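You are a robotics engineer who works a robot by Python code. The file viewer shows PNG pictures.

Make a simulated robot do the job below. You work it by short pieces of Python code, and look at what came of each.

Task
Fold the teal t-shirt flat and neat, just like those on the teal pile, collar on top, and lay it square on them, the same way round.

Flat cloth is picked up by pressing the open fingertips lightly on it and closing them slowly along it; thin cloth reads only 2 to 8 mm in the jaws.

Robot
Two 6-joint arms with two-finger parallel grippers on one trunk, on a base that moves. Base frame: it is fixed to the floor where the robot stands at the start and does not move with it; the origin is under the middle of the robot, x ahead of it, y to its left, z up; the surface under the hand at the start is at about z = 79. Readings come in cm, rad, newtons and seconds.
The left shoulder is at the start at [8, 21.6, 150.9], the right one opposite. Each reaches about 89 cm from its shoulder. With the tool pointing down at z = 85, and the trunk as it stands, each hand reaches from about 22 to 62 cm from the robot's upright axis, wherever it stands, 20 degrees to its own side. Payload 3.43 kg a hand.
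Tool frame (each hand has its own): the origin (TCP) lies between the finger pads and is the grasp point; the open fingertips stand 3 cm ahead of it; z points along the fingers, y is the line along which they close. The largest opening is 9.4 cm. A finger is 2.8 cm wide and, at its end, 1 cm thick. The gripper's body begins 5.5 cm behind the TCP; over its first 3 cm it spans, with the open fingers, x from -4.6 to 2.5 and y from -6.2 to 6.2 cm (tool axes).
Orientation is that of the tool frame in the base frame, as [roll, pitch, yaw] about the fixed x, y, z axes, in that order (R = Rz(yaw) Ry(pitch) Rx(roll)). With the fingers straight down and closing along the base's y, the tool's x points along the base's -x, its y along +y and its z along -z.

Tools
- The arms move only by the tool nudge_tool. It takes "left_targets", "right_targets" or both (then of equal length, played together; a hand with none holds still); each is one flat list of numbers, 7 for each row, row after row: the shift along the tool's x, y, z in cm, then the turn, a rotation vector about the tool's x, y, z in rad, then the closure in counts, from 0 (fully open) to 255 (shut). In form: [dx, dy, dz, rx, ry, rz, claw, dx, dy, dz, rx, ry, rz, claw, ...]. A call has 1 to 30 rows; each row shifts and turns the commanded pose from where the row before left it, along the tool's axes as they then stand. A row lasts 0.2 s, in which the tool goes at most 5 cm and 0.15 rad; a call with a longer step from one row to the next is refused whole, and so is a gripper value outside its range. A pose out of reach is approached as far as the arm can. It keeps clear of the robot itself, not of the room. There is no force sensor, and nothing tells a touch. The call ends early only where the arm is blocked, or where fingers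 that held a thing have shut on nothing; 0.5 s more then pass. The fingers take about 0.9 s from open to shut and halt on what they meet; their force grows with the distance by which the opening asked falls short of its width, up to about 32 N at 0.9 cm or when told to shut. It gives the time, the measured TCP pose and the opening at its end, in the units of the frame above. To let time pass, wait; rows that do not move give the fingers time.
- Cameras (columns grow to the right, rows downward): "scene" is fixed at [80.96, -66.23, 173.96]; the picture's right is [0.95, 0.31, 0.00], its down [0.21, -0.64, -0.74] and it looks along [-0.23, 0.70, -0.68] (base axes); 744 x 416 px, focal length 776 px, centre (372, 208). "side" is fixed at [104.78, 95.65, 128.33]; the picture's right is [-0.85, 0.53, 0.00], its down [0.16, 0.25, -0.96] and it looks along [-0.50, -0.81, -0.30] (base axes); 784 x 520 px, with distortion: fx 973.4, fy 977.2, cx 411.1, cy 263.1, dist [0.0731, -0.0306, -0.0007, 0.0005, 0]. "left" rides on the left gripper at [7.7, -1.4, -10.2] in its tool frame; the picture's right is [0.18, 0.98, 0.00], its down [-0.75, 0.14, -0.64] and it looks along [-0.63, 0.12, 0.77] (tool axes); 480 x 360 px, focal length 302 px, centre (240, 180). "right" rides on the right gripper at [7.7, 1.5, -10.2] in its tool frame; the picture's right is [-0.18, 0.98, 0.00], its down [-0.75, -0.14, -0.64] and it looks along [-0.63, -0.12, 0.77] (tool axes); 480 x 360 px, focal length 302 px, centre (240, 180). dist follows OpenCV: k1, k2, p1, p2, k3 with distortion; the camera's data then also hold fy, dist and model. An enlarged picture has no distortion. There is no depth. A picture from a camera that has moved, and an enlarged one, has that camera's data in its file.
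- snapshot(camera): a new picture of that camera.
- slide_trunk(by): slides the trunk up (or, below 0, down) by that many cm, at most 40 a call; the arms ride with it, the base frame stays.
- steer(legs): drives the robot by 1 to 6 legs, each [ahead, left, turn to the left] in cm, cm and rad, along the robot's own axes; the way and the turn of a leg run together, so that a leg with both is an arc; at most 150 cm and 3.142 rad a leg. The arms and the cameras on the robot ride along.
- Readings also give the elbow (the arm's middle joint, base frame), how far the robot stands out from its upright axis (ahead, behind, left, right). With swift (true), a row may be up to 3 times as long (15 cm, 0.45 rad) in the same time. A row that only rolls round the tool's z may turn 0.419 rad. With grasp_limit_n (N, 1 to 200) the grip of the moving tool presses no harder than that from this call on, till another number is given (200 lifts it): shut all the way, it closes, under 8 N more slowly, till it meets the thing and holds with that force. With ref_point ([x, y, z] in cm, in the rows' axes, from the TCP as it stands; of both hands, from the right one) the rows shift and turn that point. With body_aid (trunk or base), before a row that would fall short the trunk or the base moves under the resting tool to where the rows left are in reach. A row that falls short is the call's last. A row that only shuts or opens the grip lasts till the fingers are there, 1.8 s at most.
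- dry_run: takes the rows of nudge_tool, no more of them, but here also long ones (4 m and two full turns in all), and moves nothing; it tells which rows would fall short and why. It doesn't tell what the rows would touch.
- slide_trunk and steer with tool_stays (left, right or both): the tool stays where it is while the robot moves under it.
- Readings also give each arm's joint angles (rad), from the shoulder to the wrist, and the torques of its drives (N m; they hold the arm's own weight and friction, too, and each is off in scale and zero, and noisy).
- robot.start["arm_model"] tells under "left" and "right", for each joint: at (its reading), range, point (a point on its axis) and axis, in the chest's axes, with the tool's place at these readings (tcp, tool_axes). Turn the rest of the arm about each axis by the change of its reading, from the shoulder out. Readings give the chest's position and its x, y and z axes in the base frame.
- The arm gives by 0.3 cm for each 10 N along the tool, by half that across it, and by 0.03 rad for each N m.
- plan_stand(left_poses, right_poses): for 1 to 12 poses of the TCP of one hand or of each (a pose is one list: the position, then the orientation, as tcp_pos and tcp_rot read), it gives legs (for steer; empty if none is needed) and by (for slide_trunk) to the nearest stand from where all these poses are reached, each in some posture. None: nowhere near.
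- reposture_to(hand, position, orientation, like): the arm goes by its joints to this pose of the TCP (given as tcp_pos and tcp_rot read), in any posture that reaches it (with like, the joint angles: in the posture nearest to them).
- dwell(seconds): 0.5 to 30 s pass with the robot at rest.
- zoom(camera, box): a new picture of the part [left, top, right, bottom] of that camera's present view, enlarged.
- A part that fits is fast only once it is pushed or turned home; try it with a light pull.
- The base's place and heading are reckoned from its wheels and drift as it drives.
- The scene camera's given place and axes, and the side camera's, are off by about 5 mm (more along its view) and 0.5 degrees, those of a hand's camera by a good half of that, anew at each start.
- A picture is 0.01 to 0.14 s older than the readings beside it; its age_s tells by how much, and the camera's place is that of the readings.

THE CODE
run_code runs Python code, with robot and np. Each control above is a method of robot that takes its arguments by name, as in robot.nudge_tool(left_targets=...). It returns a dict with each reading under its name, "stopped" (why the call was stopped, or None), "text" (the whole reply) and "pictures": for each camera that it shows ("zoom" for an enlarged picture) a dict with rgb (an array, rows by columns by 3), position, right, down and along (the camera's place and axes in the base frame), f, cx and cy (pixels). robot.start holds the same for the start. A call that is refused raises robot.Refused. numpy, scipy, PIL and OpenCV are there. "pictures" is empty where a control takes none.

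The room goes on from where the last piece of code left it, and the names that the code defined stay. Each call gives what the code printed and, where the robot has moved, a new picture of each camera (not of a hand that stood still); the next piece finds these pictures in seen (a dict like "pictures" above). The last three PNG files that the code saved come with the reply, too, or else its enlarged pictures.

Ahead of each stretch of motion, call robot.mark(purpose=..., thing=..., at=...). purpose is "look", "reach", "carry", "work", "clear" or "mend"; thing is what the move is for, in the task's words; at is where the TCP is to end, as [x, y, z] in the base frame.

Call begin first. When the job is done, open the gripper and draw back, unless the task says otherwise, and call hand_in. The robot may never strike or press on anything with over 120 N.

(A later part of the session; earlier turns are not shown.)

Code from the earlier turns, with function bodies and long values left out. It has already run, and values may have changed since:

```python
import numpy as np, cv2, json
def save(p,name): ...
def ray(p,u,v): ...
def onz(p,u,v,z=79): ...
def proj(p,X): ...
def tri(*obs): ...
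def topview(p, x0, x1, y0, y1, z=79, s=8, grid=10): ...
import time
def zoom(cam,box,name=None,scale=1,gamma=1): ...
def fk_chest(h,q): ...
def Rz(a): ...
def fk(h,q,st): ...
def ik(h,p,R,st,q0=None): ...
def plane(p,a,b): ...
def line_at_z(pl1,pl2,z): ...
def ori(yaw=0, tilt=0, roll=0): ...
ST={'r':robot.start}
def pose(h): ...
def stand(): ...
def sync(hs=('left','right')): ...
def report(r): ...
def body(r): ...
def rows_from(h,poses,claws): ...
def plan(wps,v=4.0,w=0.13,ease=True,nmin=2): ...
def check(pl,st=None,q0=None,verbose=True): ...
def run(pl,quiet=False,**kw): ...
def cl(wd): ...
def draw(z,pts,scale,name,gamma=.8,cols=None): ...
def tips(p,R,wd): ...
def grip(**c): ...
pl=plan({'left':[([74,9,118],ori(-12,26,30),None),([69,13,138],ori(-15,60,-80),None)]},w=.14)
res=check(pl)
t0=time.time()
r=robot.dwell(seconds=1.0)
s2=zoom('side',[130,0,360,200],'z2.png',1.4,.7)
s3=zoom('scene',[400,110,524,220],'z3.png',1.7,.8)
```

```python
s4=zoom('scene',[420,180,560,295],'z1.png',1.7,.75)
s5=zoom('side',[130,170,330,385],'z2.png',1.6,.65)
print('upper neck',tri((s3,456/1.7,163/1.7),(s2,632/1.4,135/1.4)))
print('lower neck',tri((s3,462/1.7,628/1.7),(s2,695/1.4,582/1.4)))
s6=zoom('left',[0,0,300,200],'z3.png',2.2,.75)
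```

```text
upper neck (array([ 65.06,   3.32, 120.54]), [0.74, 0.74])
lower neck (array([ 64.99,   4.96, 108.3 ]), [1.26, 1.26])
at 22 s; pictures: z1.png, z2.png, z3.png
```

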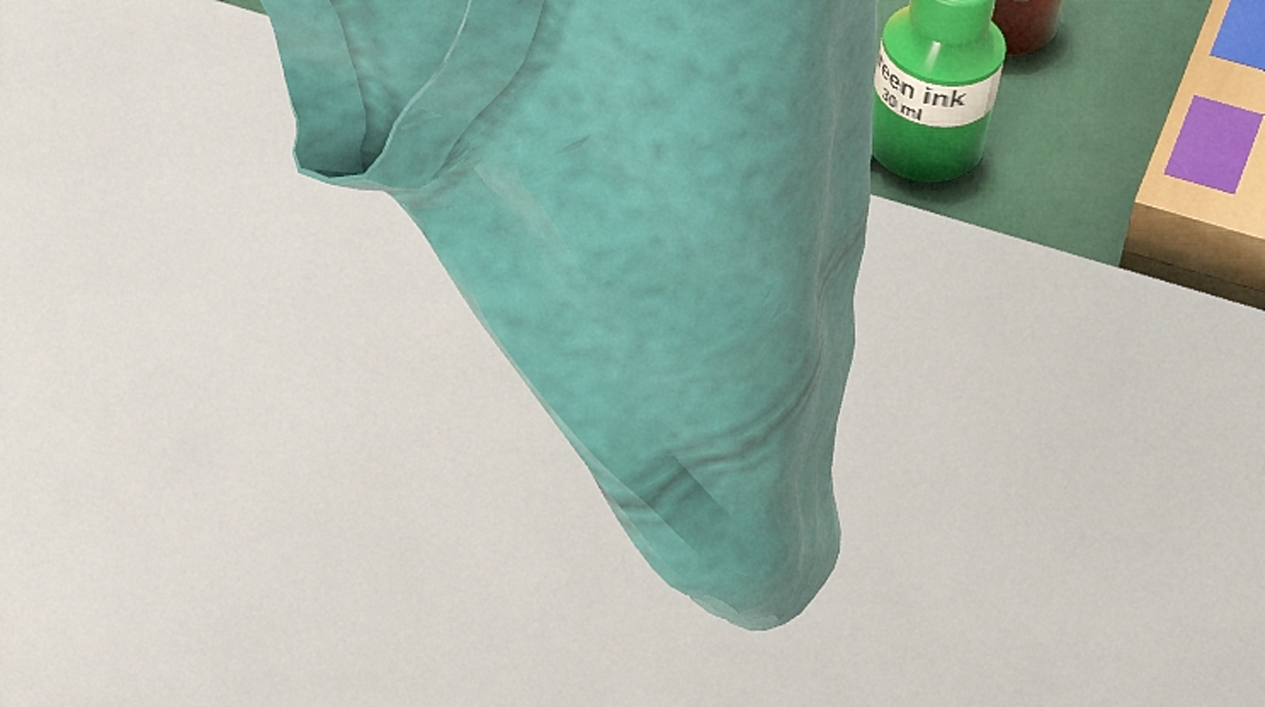

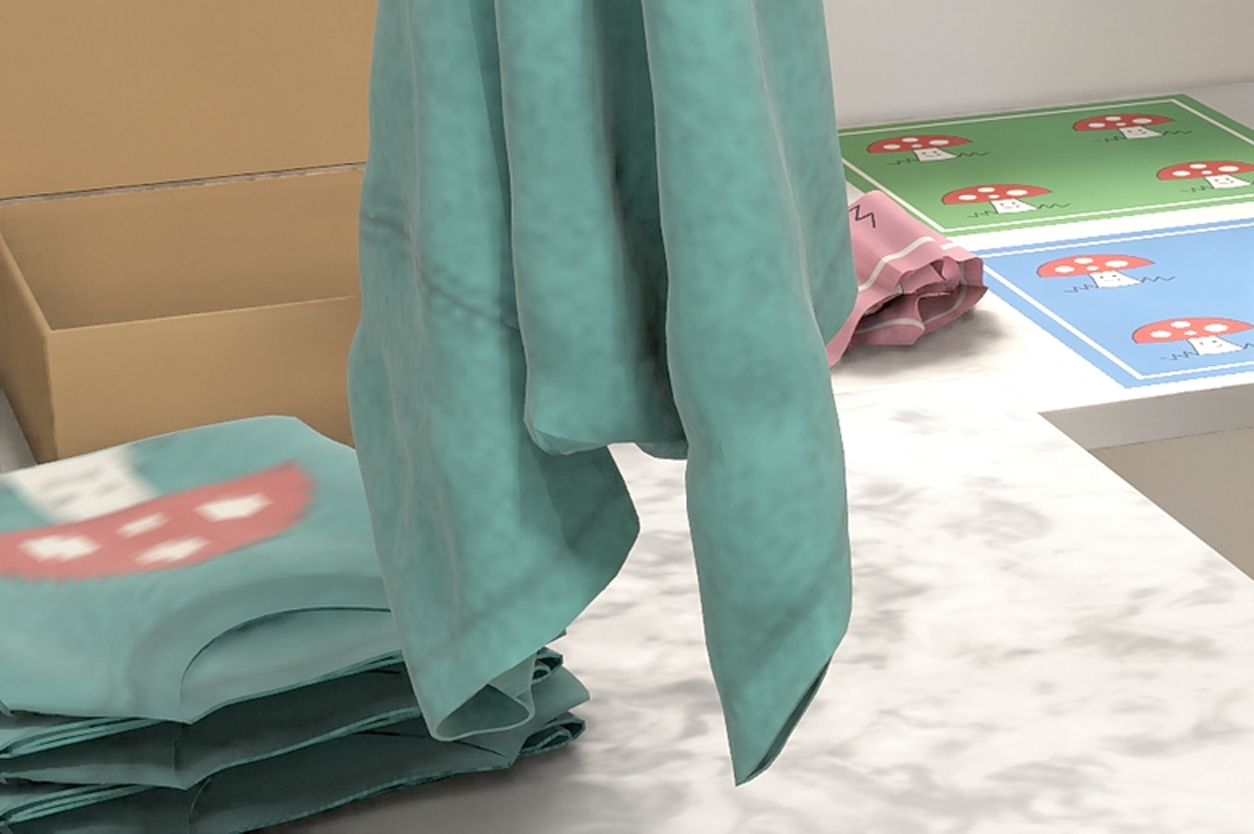

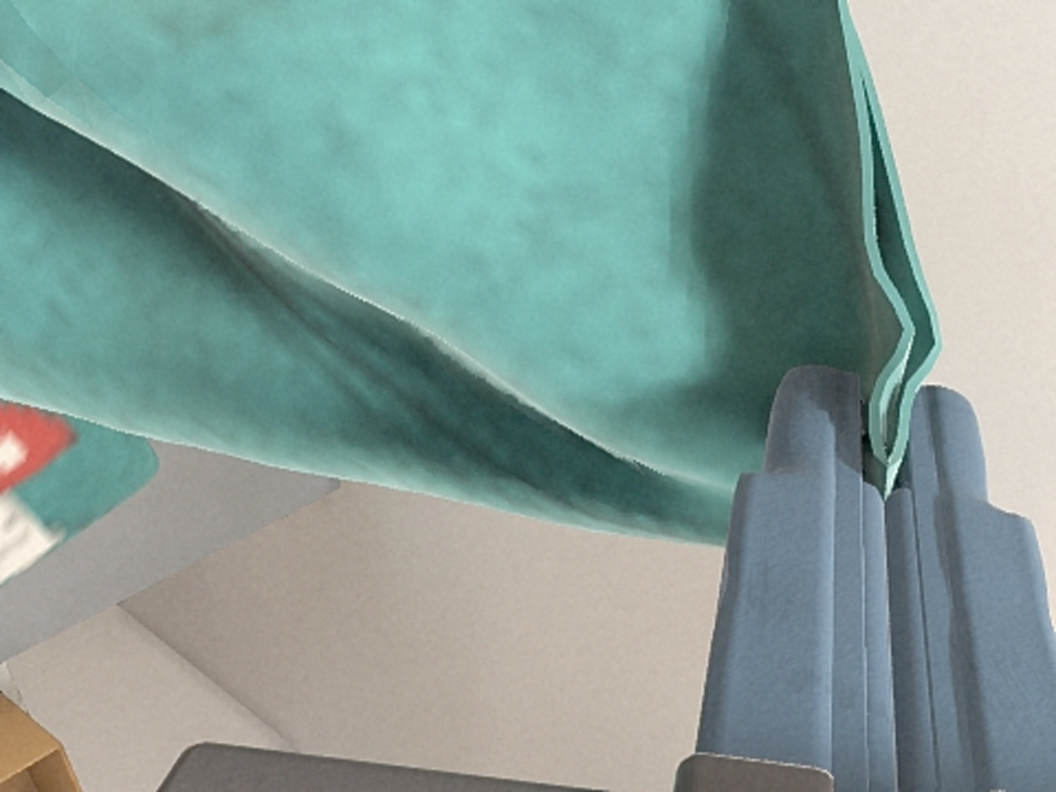

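```python
for z in (94,96,98,100,102): print(z,onz(s4,618/1.7,512/1.7,z))
print('armhole right',tri((s4,835/1.7,270/1.7),(s5,410/1.6,240/1.6)))
pl=plan({'right':[([58,-4,102],ori(42,75,0),cl(7))]},w=.14)
res=check(pl);print(res['right'][1][-1])
robot.mark(purpose='reach',thing='teal t-shirt, other shoulder',at=[69,7,99])
r=run(pl)
```

```text
94 [72.91 10.35 94.  ]
96 [73.11  8.44 96.  ]
98 [73.31  6.52 98.  ]
100 [ 73.52   4.61 100.  ]
102 [ 73.72   2.69 102.  ]
armhole right (array([ 76.99,   8.89, 104.12]), [0.18, 0.18])
right rows 8 worst 0.0 dq 0.25 min elbow z 114.3 qend [ 0.13 -0.35  0.    1.78  1.35 -0.95 -1.56]
[[ 21.76 -12.31 150.74]
 [ 13.15 -10.33 115.4 ]
 [ 43.29 -17.26 107.3 ]
 [ 58.    -4.   102.  ]]
t 24.4 stopped None base [15.89, 10.04, -0.095] chest z 150.72
  left [68.95, 13.19, 138.07] [2.096, 0.155, 1.395] w 0.42 err [-0.05  0.19  0.07] q [-0.363, 0.386, 0.0, 2.492, -0.173, -1.829, -1.34] tau [0.23, 13.05, 0.09, 4.24, -0.08, 1.11, -0.08]
  right [57.97, -4.08, 102.05] [-3.135, 1.311, -2.403] w 6.89 err [-0.03 -0.08  0.05] q [0.134, -0.349, 0.0, 1.78, 1.349, -0.948, -1.559] tau [0.13, 2.68, 0.68, 7.53, 1.02, 0.05, 0.04]
at 24 s; pictures: scene, right, side
```

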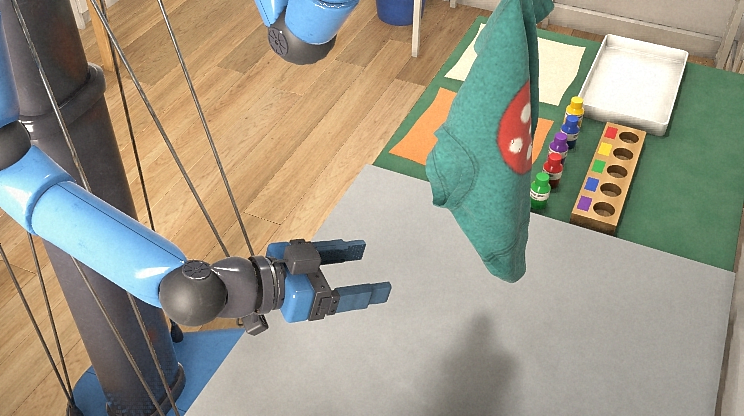

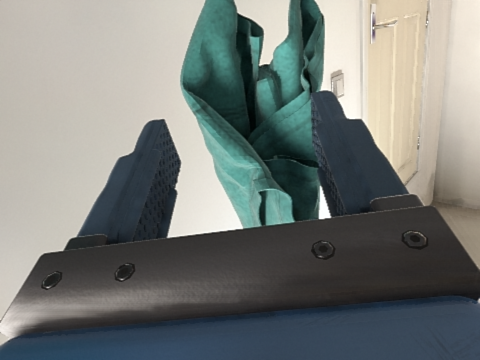

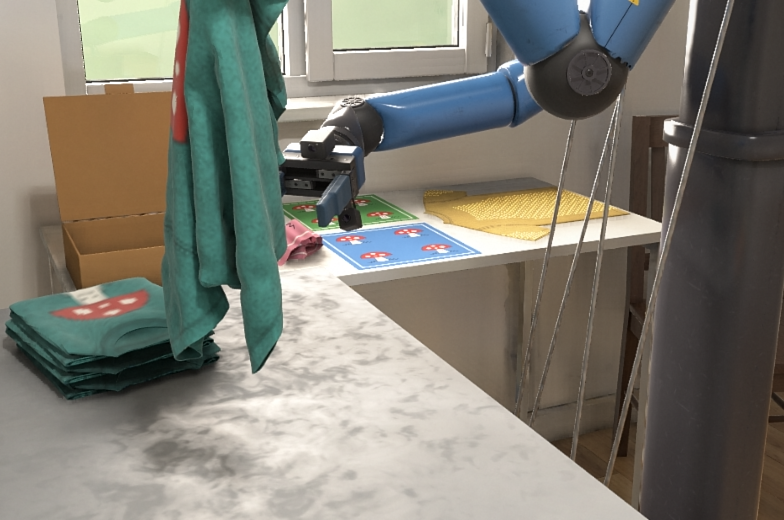

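```python
P4=dict(seen)
r1=zoom('right',[150,0,350,230])
s4=zoom('scene',[420,180,560,295])
def epi(pa,u,v,zs):
    return [np.array([onz(pa,u,v,z)]) for z in zs]
draw(r1,epi(s4,618/1.7,512/1.7,range(92,106,2)),3,'z1.png',.6)
draw(s4,[],1.7,'z2.png',.75)
r2=zoom('right',[165,30,285,190])
draw(r2,epi(s4,618/1.7,512/1.7,range(92,106,2)),3,'z3.png',.6);
```

```text
at 24 s; pictures: z1.png, z2.png, z3.png
```

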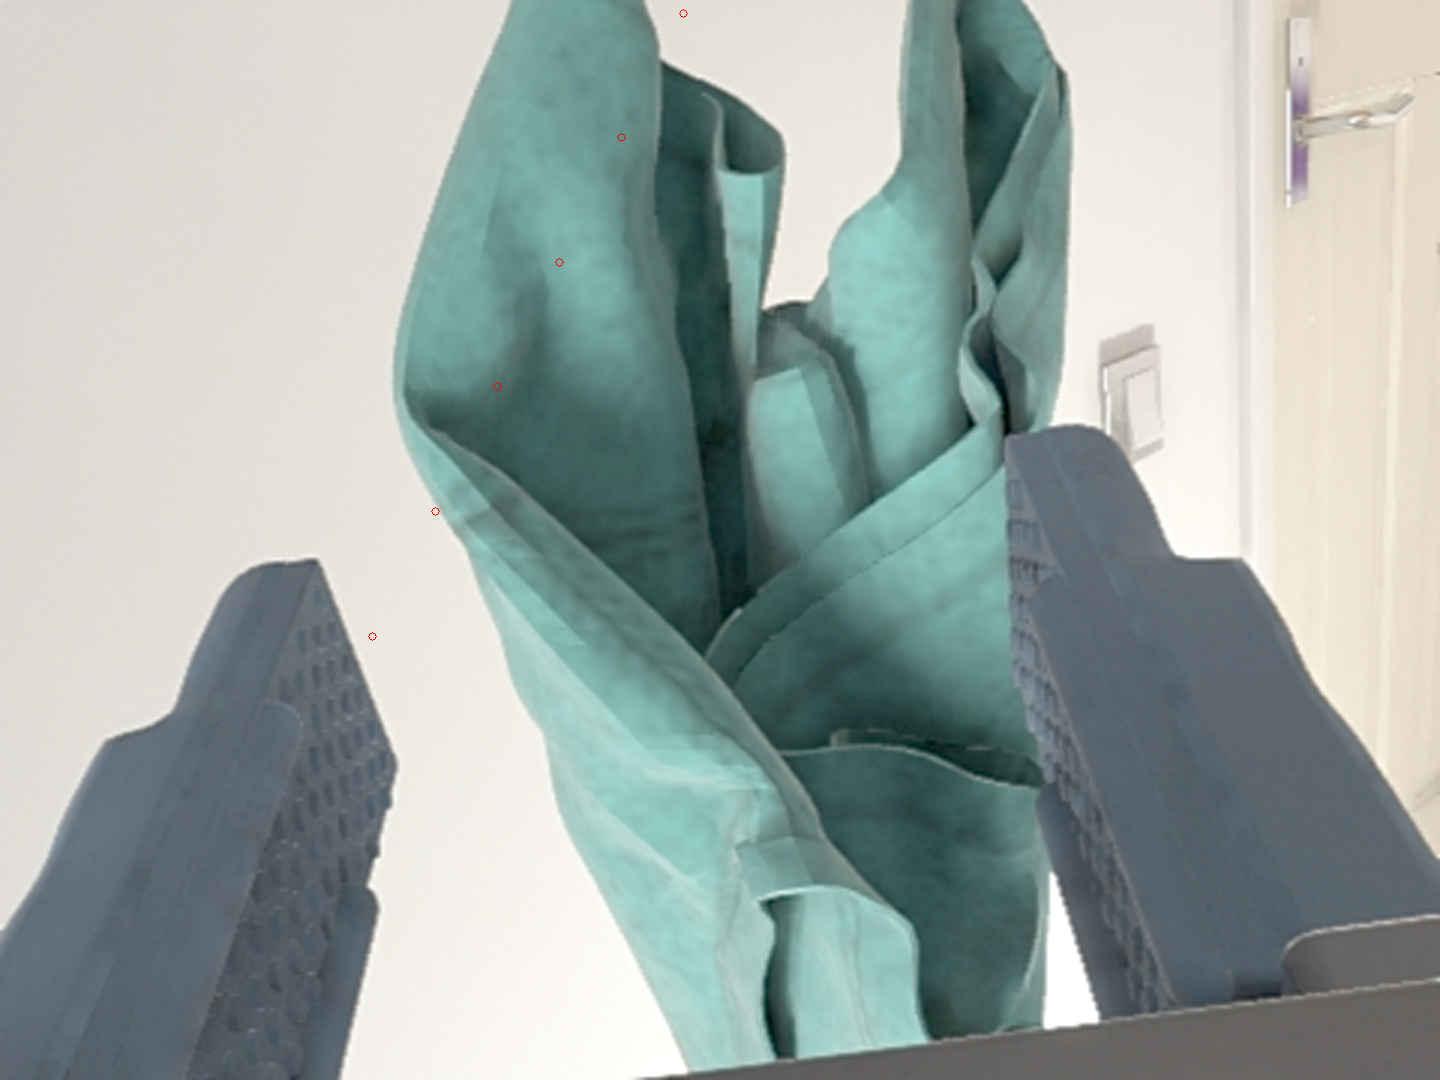

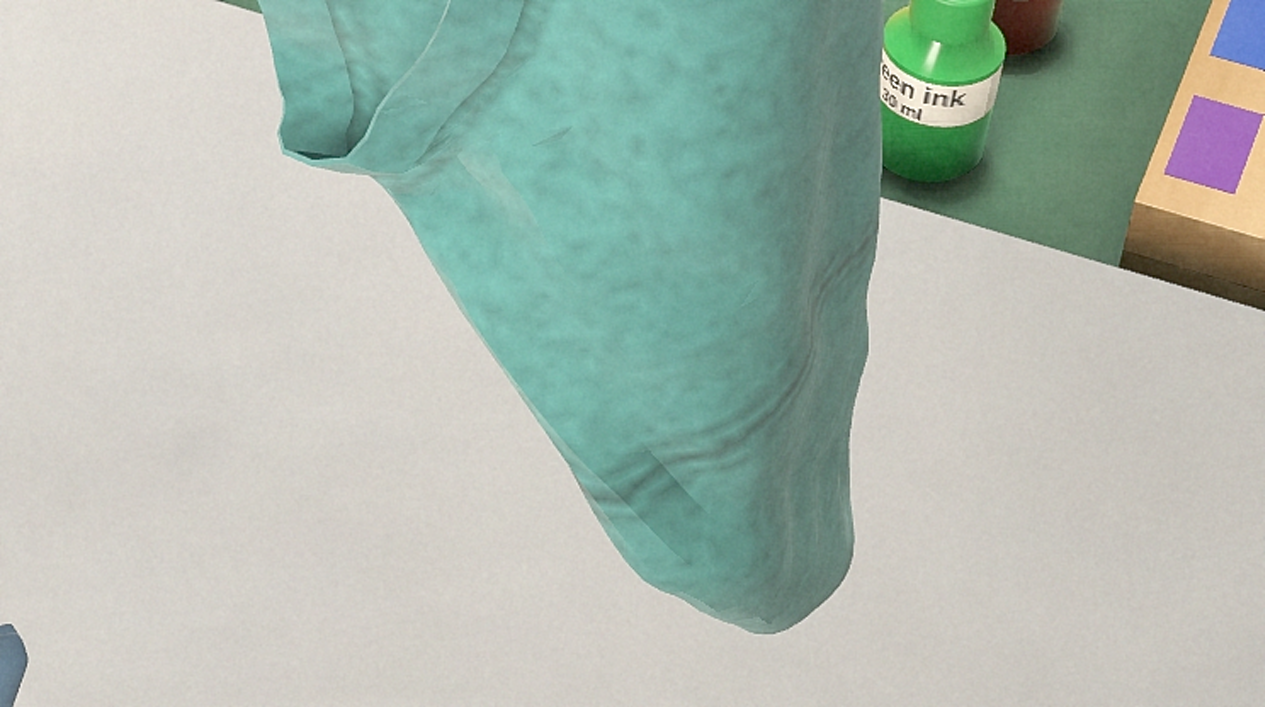

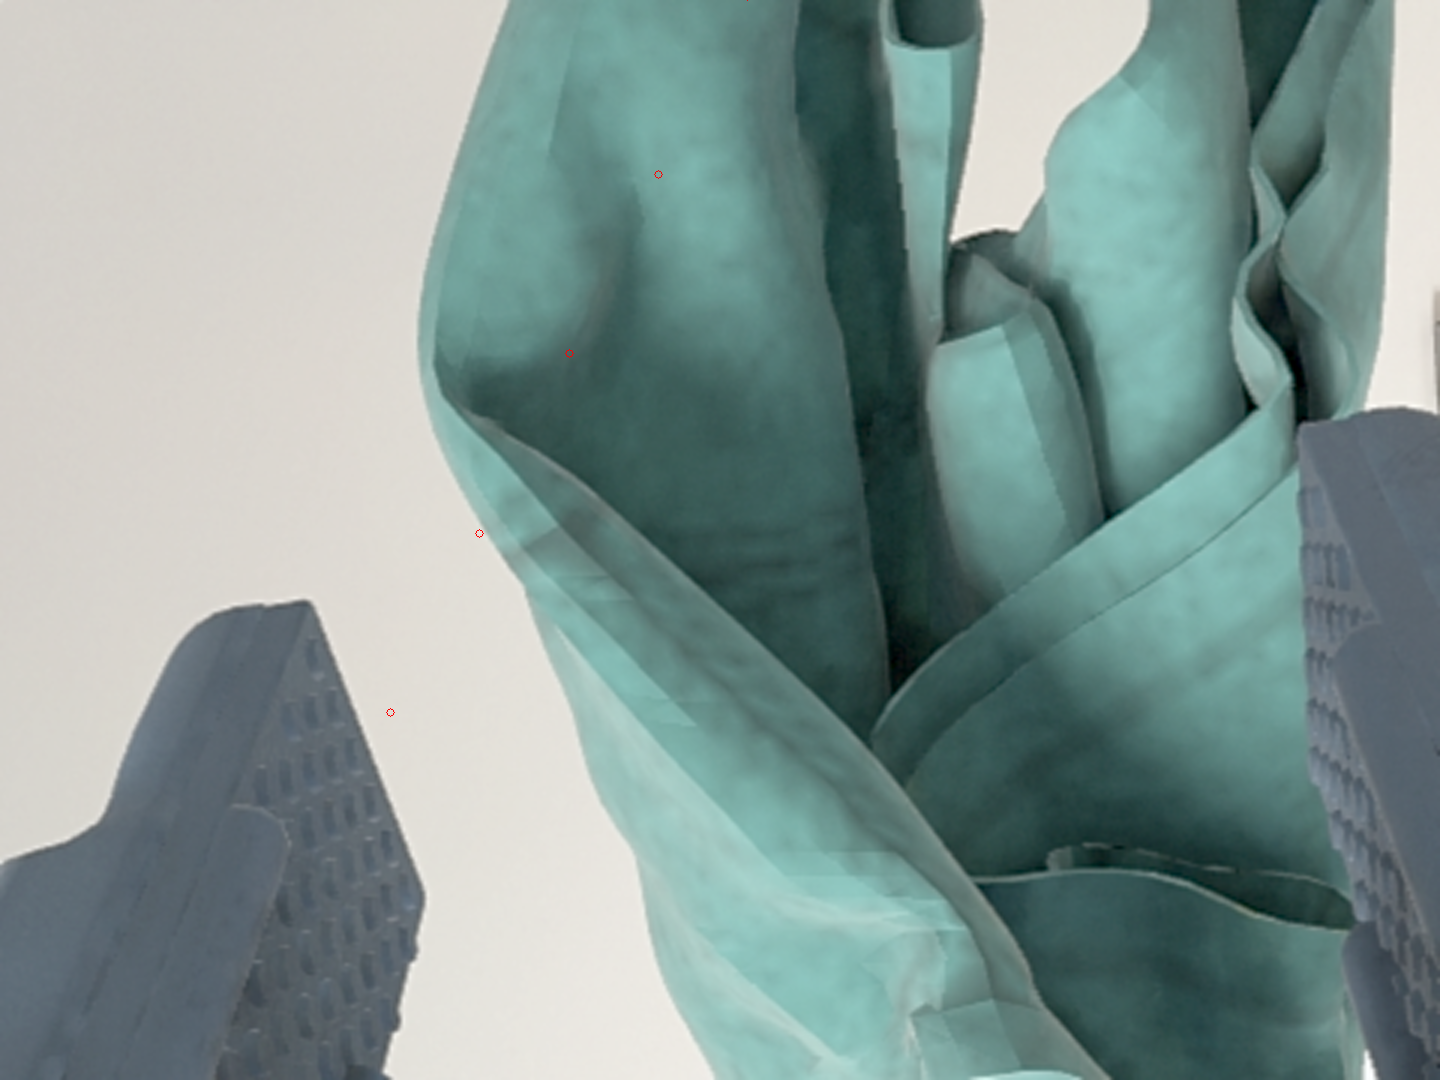

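```python
print('tip',tri((s4,590/1.7,492/1.7),(r1,500/3,505/3)))
print('neck base',tri((s4,385/1.7,180/1.7),(r1,800/3,838/3)))
print('neck top',tri((s4,300/1.7,158/1.7),(r1,830/3,886/3)))
print('front stitch',tri((s4,650/1.7,465/1.7),(r1,470/3,530/3)))
print('bend',tri((s4,645/1.7,580/1.7),(r1,425/3,415/3)))
G=np.array([72.3,4.4,101.0]);RG=ori(28,86,0)
pl=plan({'right':[(G-RG[:,2]*6.5,RG,cl(5.5))]},w=.14)
res=check(pl)
robot.mark(purpose='reach',thing='teal t-shirt, other shoulder',at=list(G))
r=run(pl)
r3=zoom('right',[130,0,370,200]);draw(r3,tips(G,RG,5.5)+[[G]],2.4,'z1.png',.6)
s7=zoom('scene',[380,170,560,300]);draw(s7,tips(G,RG,5.5)+[[G]],1.6,'z2.png',.8);
```

```text
tip (array([ 72.9 ,   3.47, 101.91]), [0.26, 0.26])
neck base (array([ 67.46,   4.86, 108.3 ]), [0.59, 0.59])
neck top (array([ 65.9 ,   4.27, 108.75]), [0.4, 0.4])
front stitch (array([ 74.13,   3.59, 102.65]), [0.0, 0.0])
bend (array([ 74.35,   3.1 , 100.08]), [0.25, 0.25])
right rows 4 worst 0.0 dq 0.27 min elbow z 114.4 qend [-0.24 -0.18  0.    1.49  2.04 -0.38 -2.09]
t 25.7 stopped None base [15.89, 10.05, -0.095] chest z 150.72
  left [68.93, 13.19, 138.05] [2.096, 0.155, 1.395] w 0.42 err [-0.07  0.19  0.05] q [-0.365, 0.384, 0.0, 2.494, -0.175, -1.829, -1.339] tau [0.37, 12.94, 0.16, 4.28, -0.08, 1.13, -0.08]
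  right [66.6, 1.33, 101.52] [-3.056, 1.501, -2.567] w 5.49 err [ 0.03 -0.03  0.07] q [-0.244, -0.178, 0.0, 1.497, 2.037, -0.38, -2.098] tau [0.39, 5.6, 0.64, 7.64, 0.38, -0.73, 0.0]
at 26 s; pictures: scene, right, side, z1.png, z2.png
```

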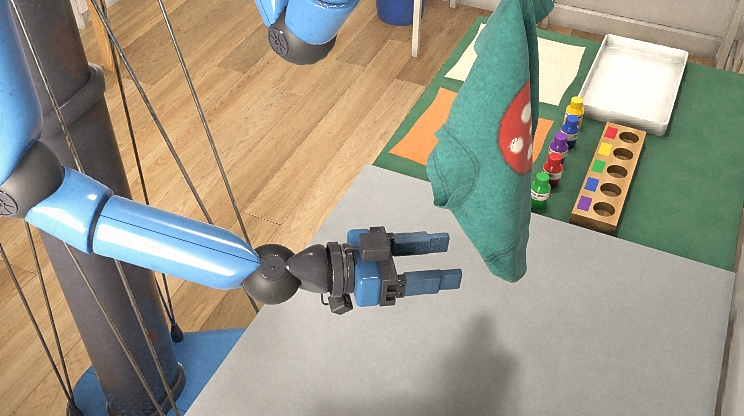

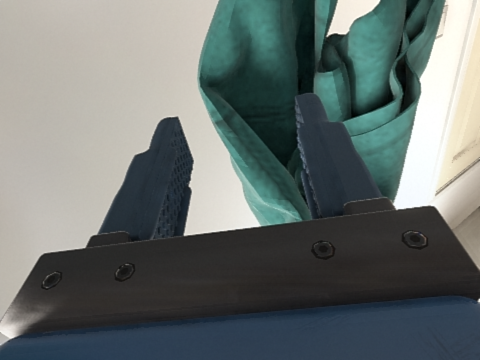

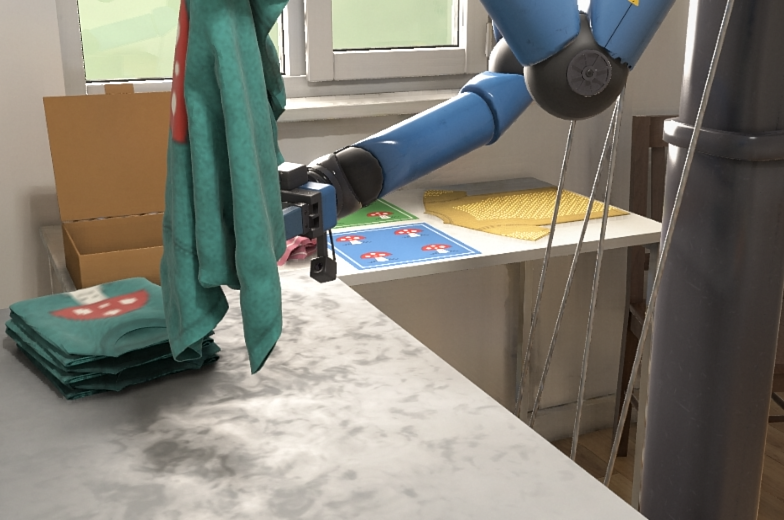

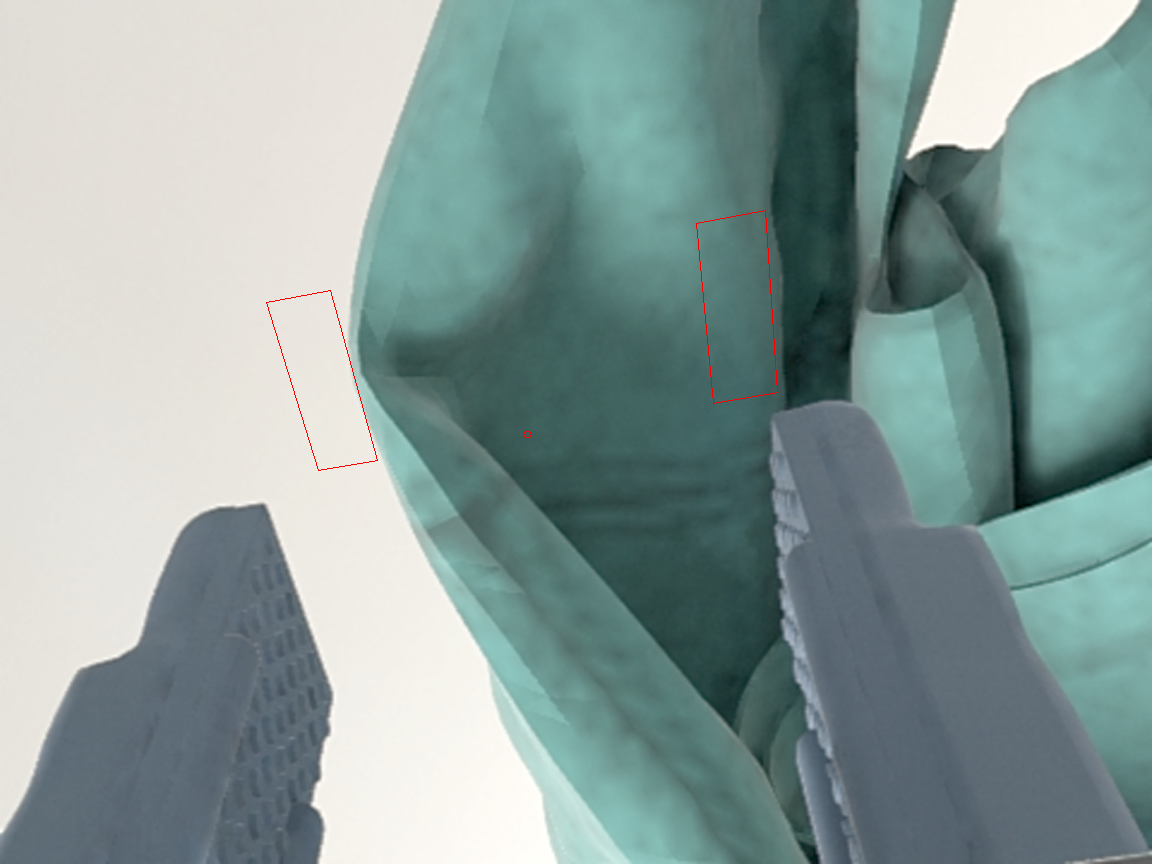

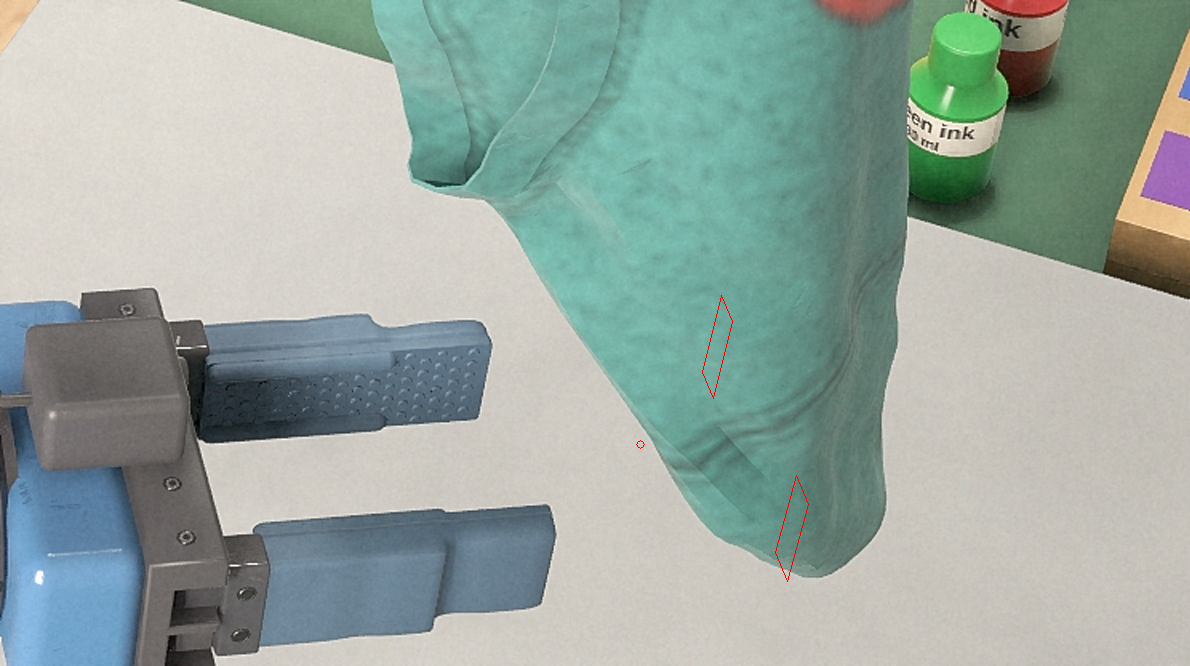

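```python
G=np.array([72.8,3.2,102.2]);RG=ori(26,86,0)
pl=plan({'right':[(G-RG[:,2]*4,RG,cl(5.5)),(G,RG,None)]},v=2.2)
check(pl)
r=run(pl,quiet=True)
r3=zoom('right',[130,0,370,200]);draw(r3,[[G]],2.2,'z1.png',.6)
r=run(grip(right=255))
r3=zoom('right',[130,0,370,200]);draw(r3,[],2.2,'z2.png',.6)
s7=zoom('scene',[400,170,560,300]);draw(s7,[],1.5,'z3.png',.8);
```

```text
right rows 5 worst 0.0 dq 0.05 min elbow z 114.3 qend [-0.29 -0.01  0.    1.35  2.11 -0.3  -2.15]
t 28.4 stopped None base [15.89, 10.04, -0.095] chest z 150.72
  left [68.95, 13.2, 138.04] [2.096, 0.155, 1.396] w 0.42 err [-0.05  0.2   0.04] q [-0.365, 0.384, 0.0, 2.494, -0.175, -1.829, -1.339] tau [0.27, 13.29, 0.14, 4.32, -0.07, 1.13, -0.07]
  right [72.85, 3.16, 102.27] [3.098, 1.503, -2.73] w 0.63 err [ 0.05 -0.04  0.07] q [-0.29, -0.014, 0.0, 1.356, 2.103, -0.304, -2.138] tau [0.36, 9.39, 0.54, 7.11, 0.32, -0.71, 0.03]
at 29 s; pictures: scene, right, side, z1.png, z2.png, z3.png
```

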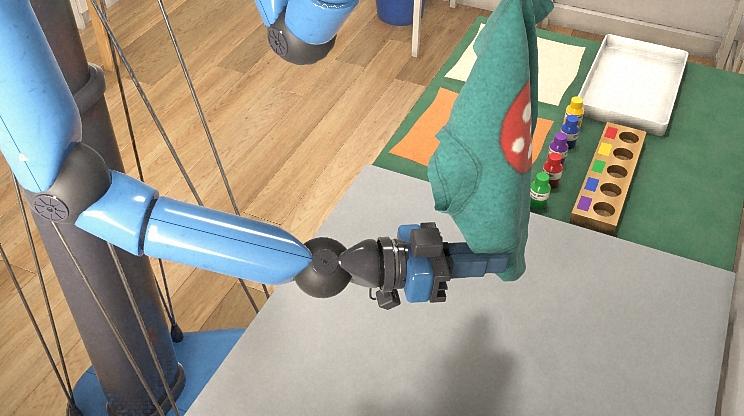

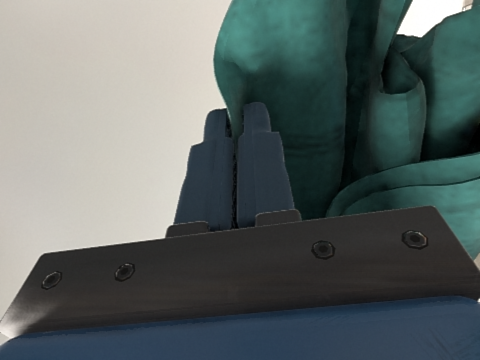

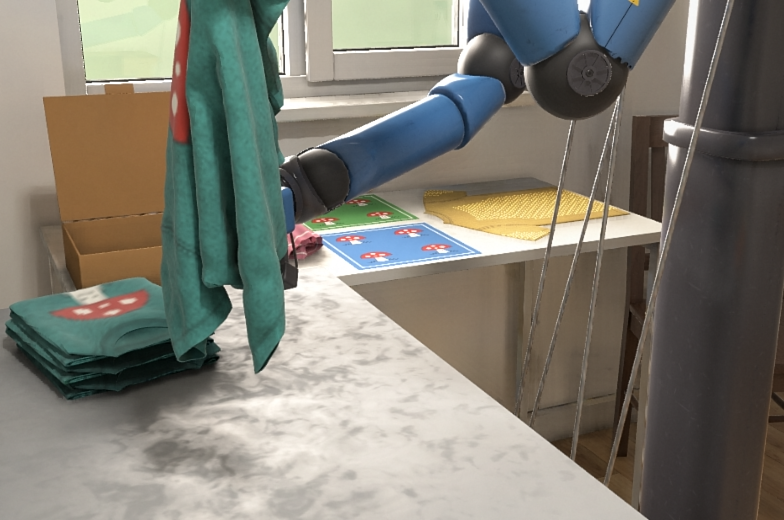

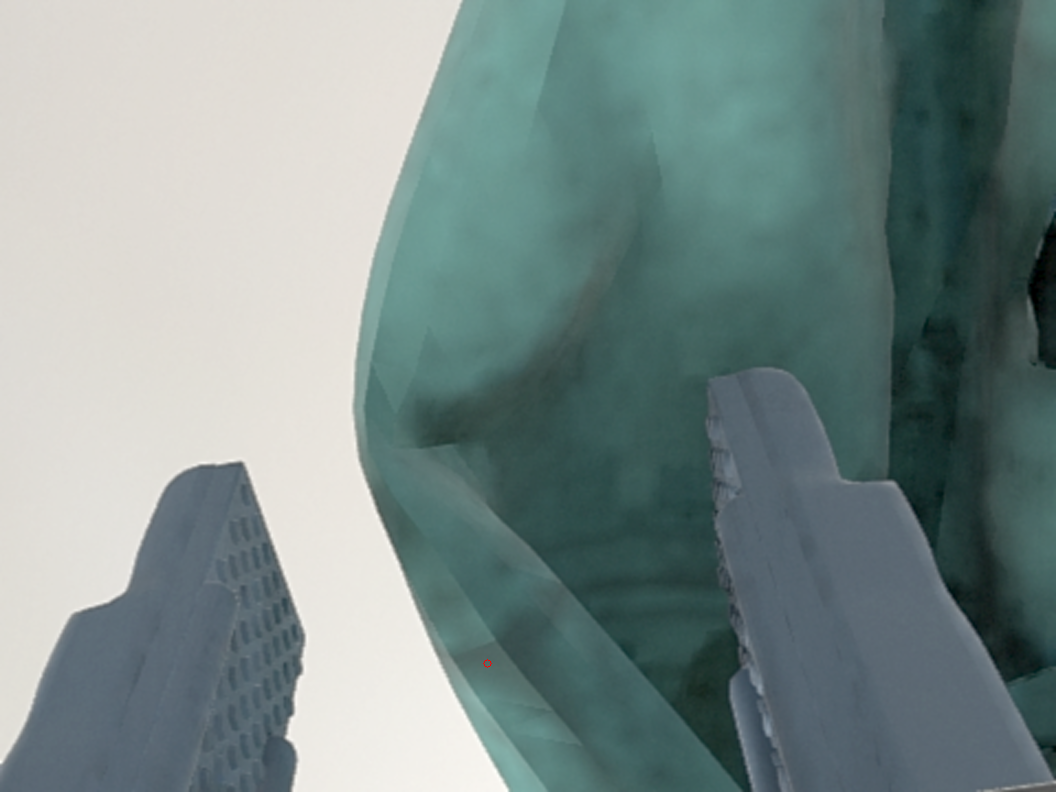

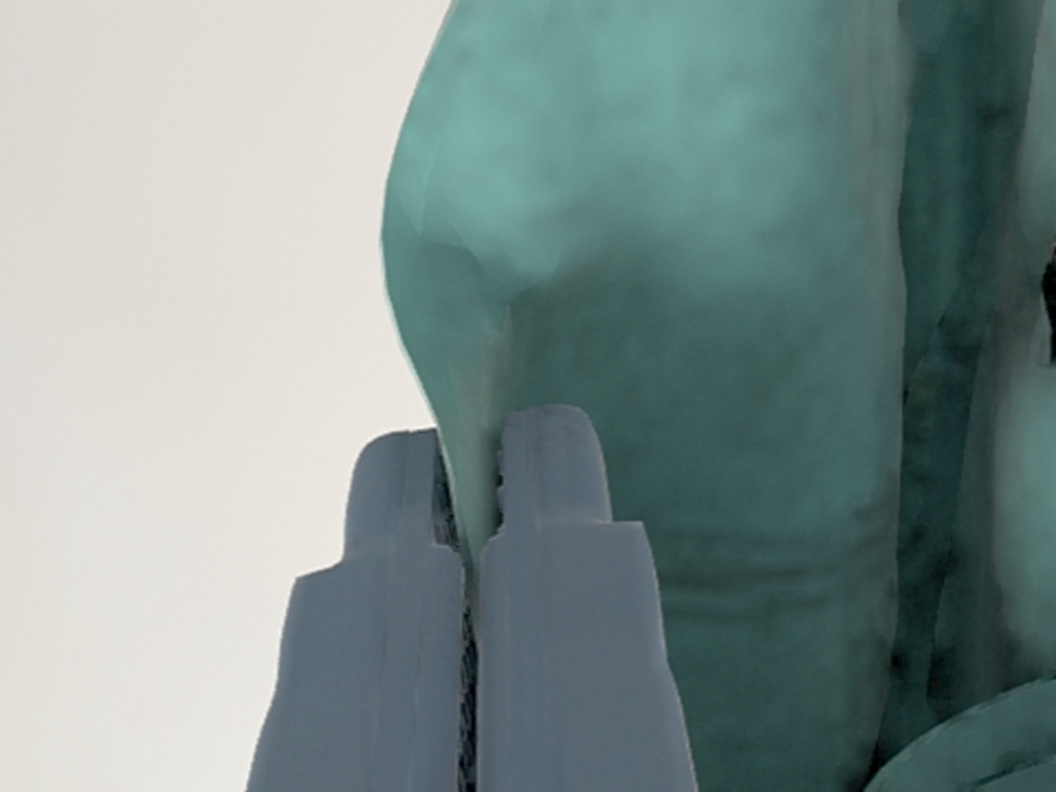

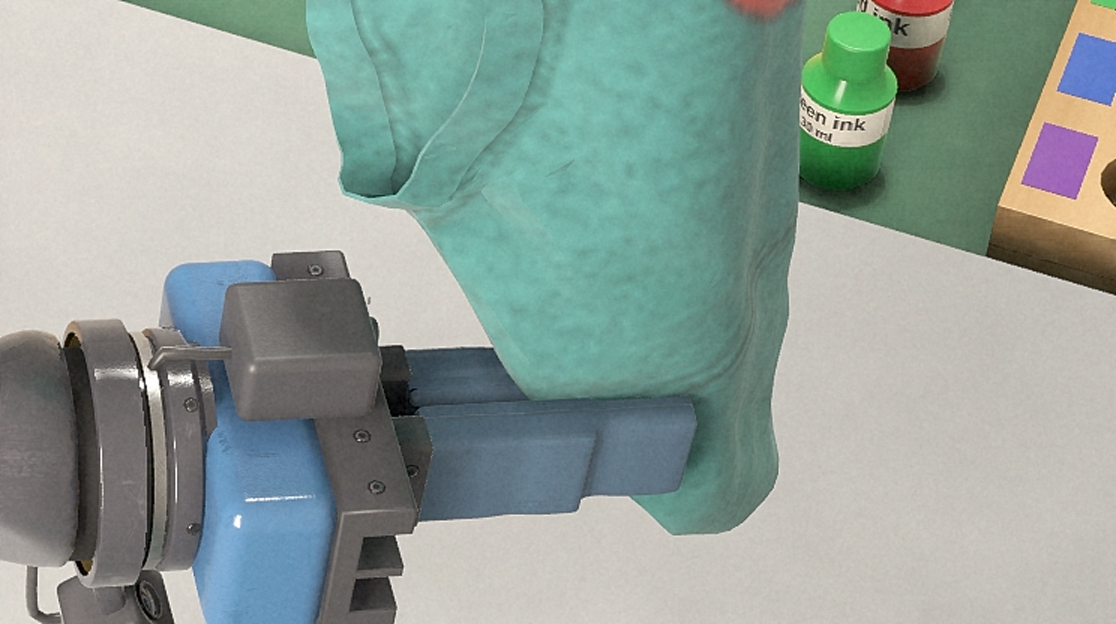

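```python
def tipto(t,R): return np.array(t,float)-3*R[:,2]
def tipof(p,R): return p+3*R[:,2]
def tipdist(pl): return np.array([np.linalg.norm(tipof(*a)-tipof(*b)) for a,b in zip(pl['left'][0],pl['right'][0])])
RL1=ori(-5,42,-90);RR1=ori(-5,42,90);RLm=ori(-10,52,-85);RRm=ori(12,60,40)
pl=plan({'left':[(tipto([71.5,22,131],RLm),RLm,None),(tipto([71.5,29,124],RL1),RL1,None)],
         'right':[(tipto([73,-2.5,111],RRm),RRm,None),(tipto([68.5,-4.5,124],RR1),RR1,None)]},v=3,w=.12)
res=check(pl);print(tipdist(pl))
```

```text
left rows 15 worst 0.0 dq 0.04 min elbow z 115.9 qend [ 0.09  0.2   0.    2.41  0.05 -1.88 -1.61]
right rows 15 worst 0.0 dq 0.58 min elbow z 114.3 qend [-0.38  0.25  0.    2.34 -0.26 -1.88 -1.37]
arm gap 32.9
[35.13 34.27 33.56 32.97 32.51 32.14 31.83 31.52 31.28 31.22 31.36 31.72
 32.31 33.14 33.63]
at 29 s; pictures: none, as the robot has not moved
```

```python
robot.mark(purpose='work',thing='teal t-shirt, spread it between the hands',at=list(pl['right'][0][-1][0]))
r=run(pl)
```

```text
t 32.2 stopped None base [15.89, 10.05, -0.095] chest z 150.72
  left [69.48, 29.37, 126.27] [2.405, 0.0, 1.483] w 0.42 err [-0.02  0.2   0.04] q [0.093, 0.195, 0.0, 2.417, 0.059, -1.878, -1.616] tau [-0.12, 11.16, 0.1, 5.83, -0.09, 0.72, -0.05]
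  right [66.42, -4.4, 126.34] [-2.41, -0.002, -1.658] w 0.63 err [-0.08 -0.07  0.11] q [-0.38, 0.248, 0.0, 2.34, -0.26, -1.883, -1.37] tau [-0.39, 11.0, 0.33, 4.94, -0.13, 0.82, -0.06]
at 32 s; pictures: scene, right, left, side
```

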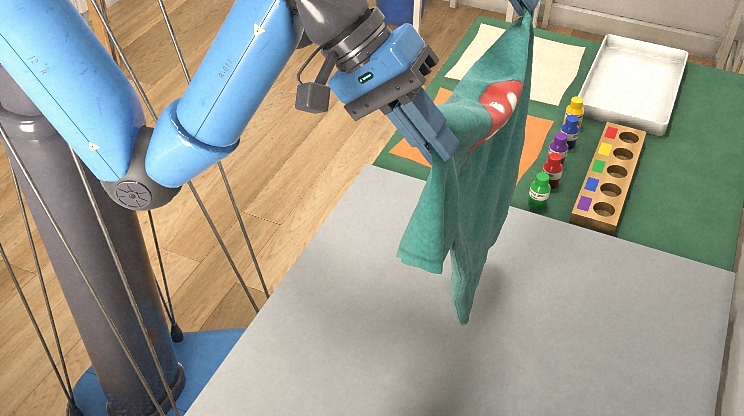

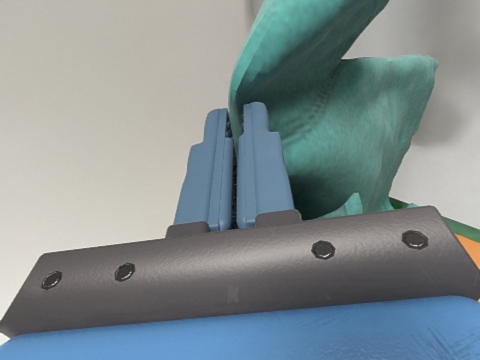

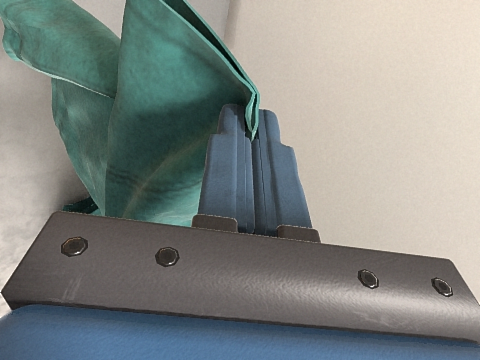

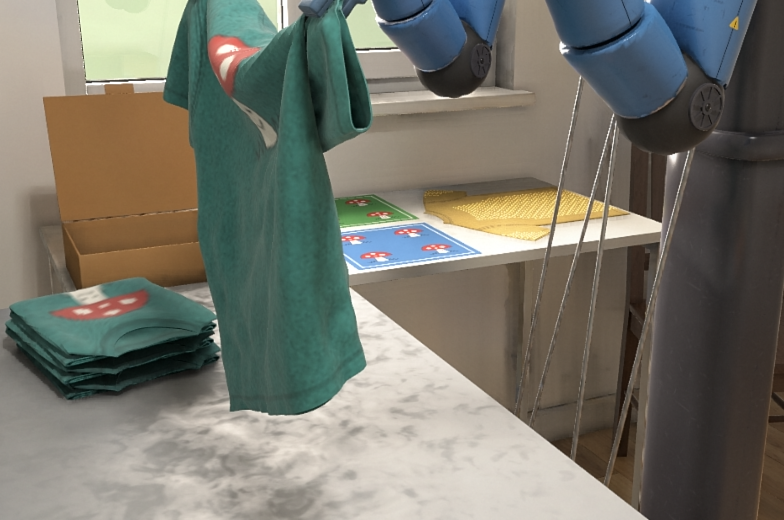

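```python
P5=dict(seen)
a=zoom('side',[150,0,390,180],'z1.png',1.6,.65)
b=zoom('scene',[400,0,560,180],'z2.png',2.2,.75)
c=zoom('side',[170,170,400,430],'z3.png',1.6,.65)
```

```text
at 37 s; pictures: z1.png, z2.png, z3.png
```

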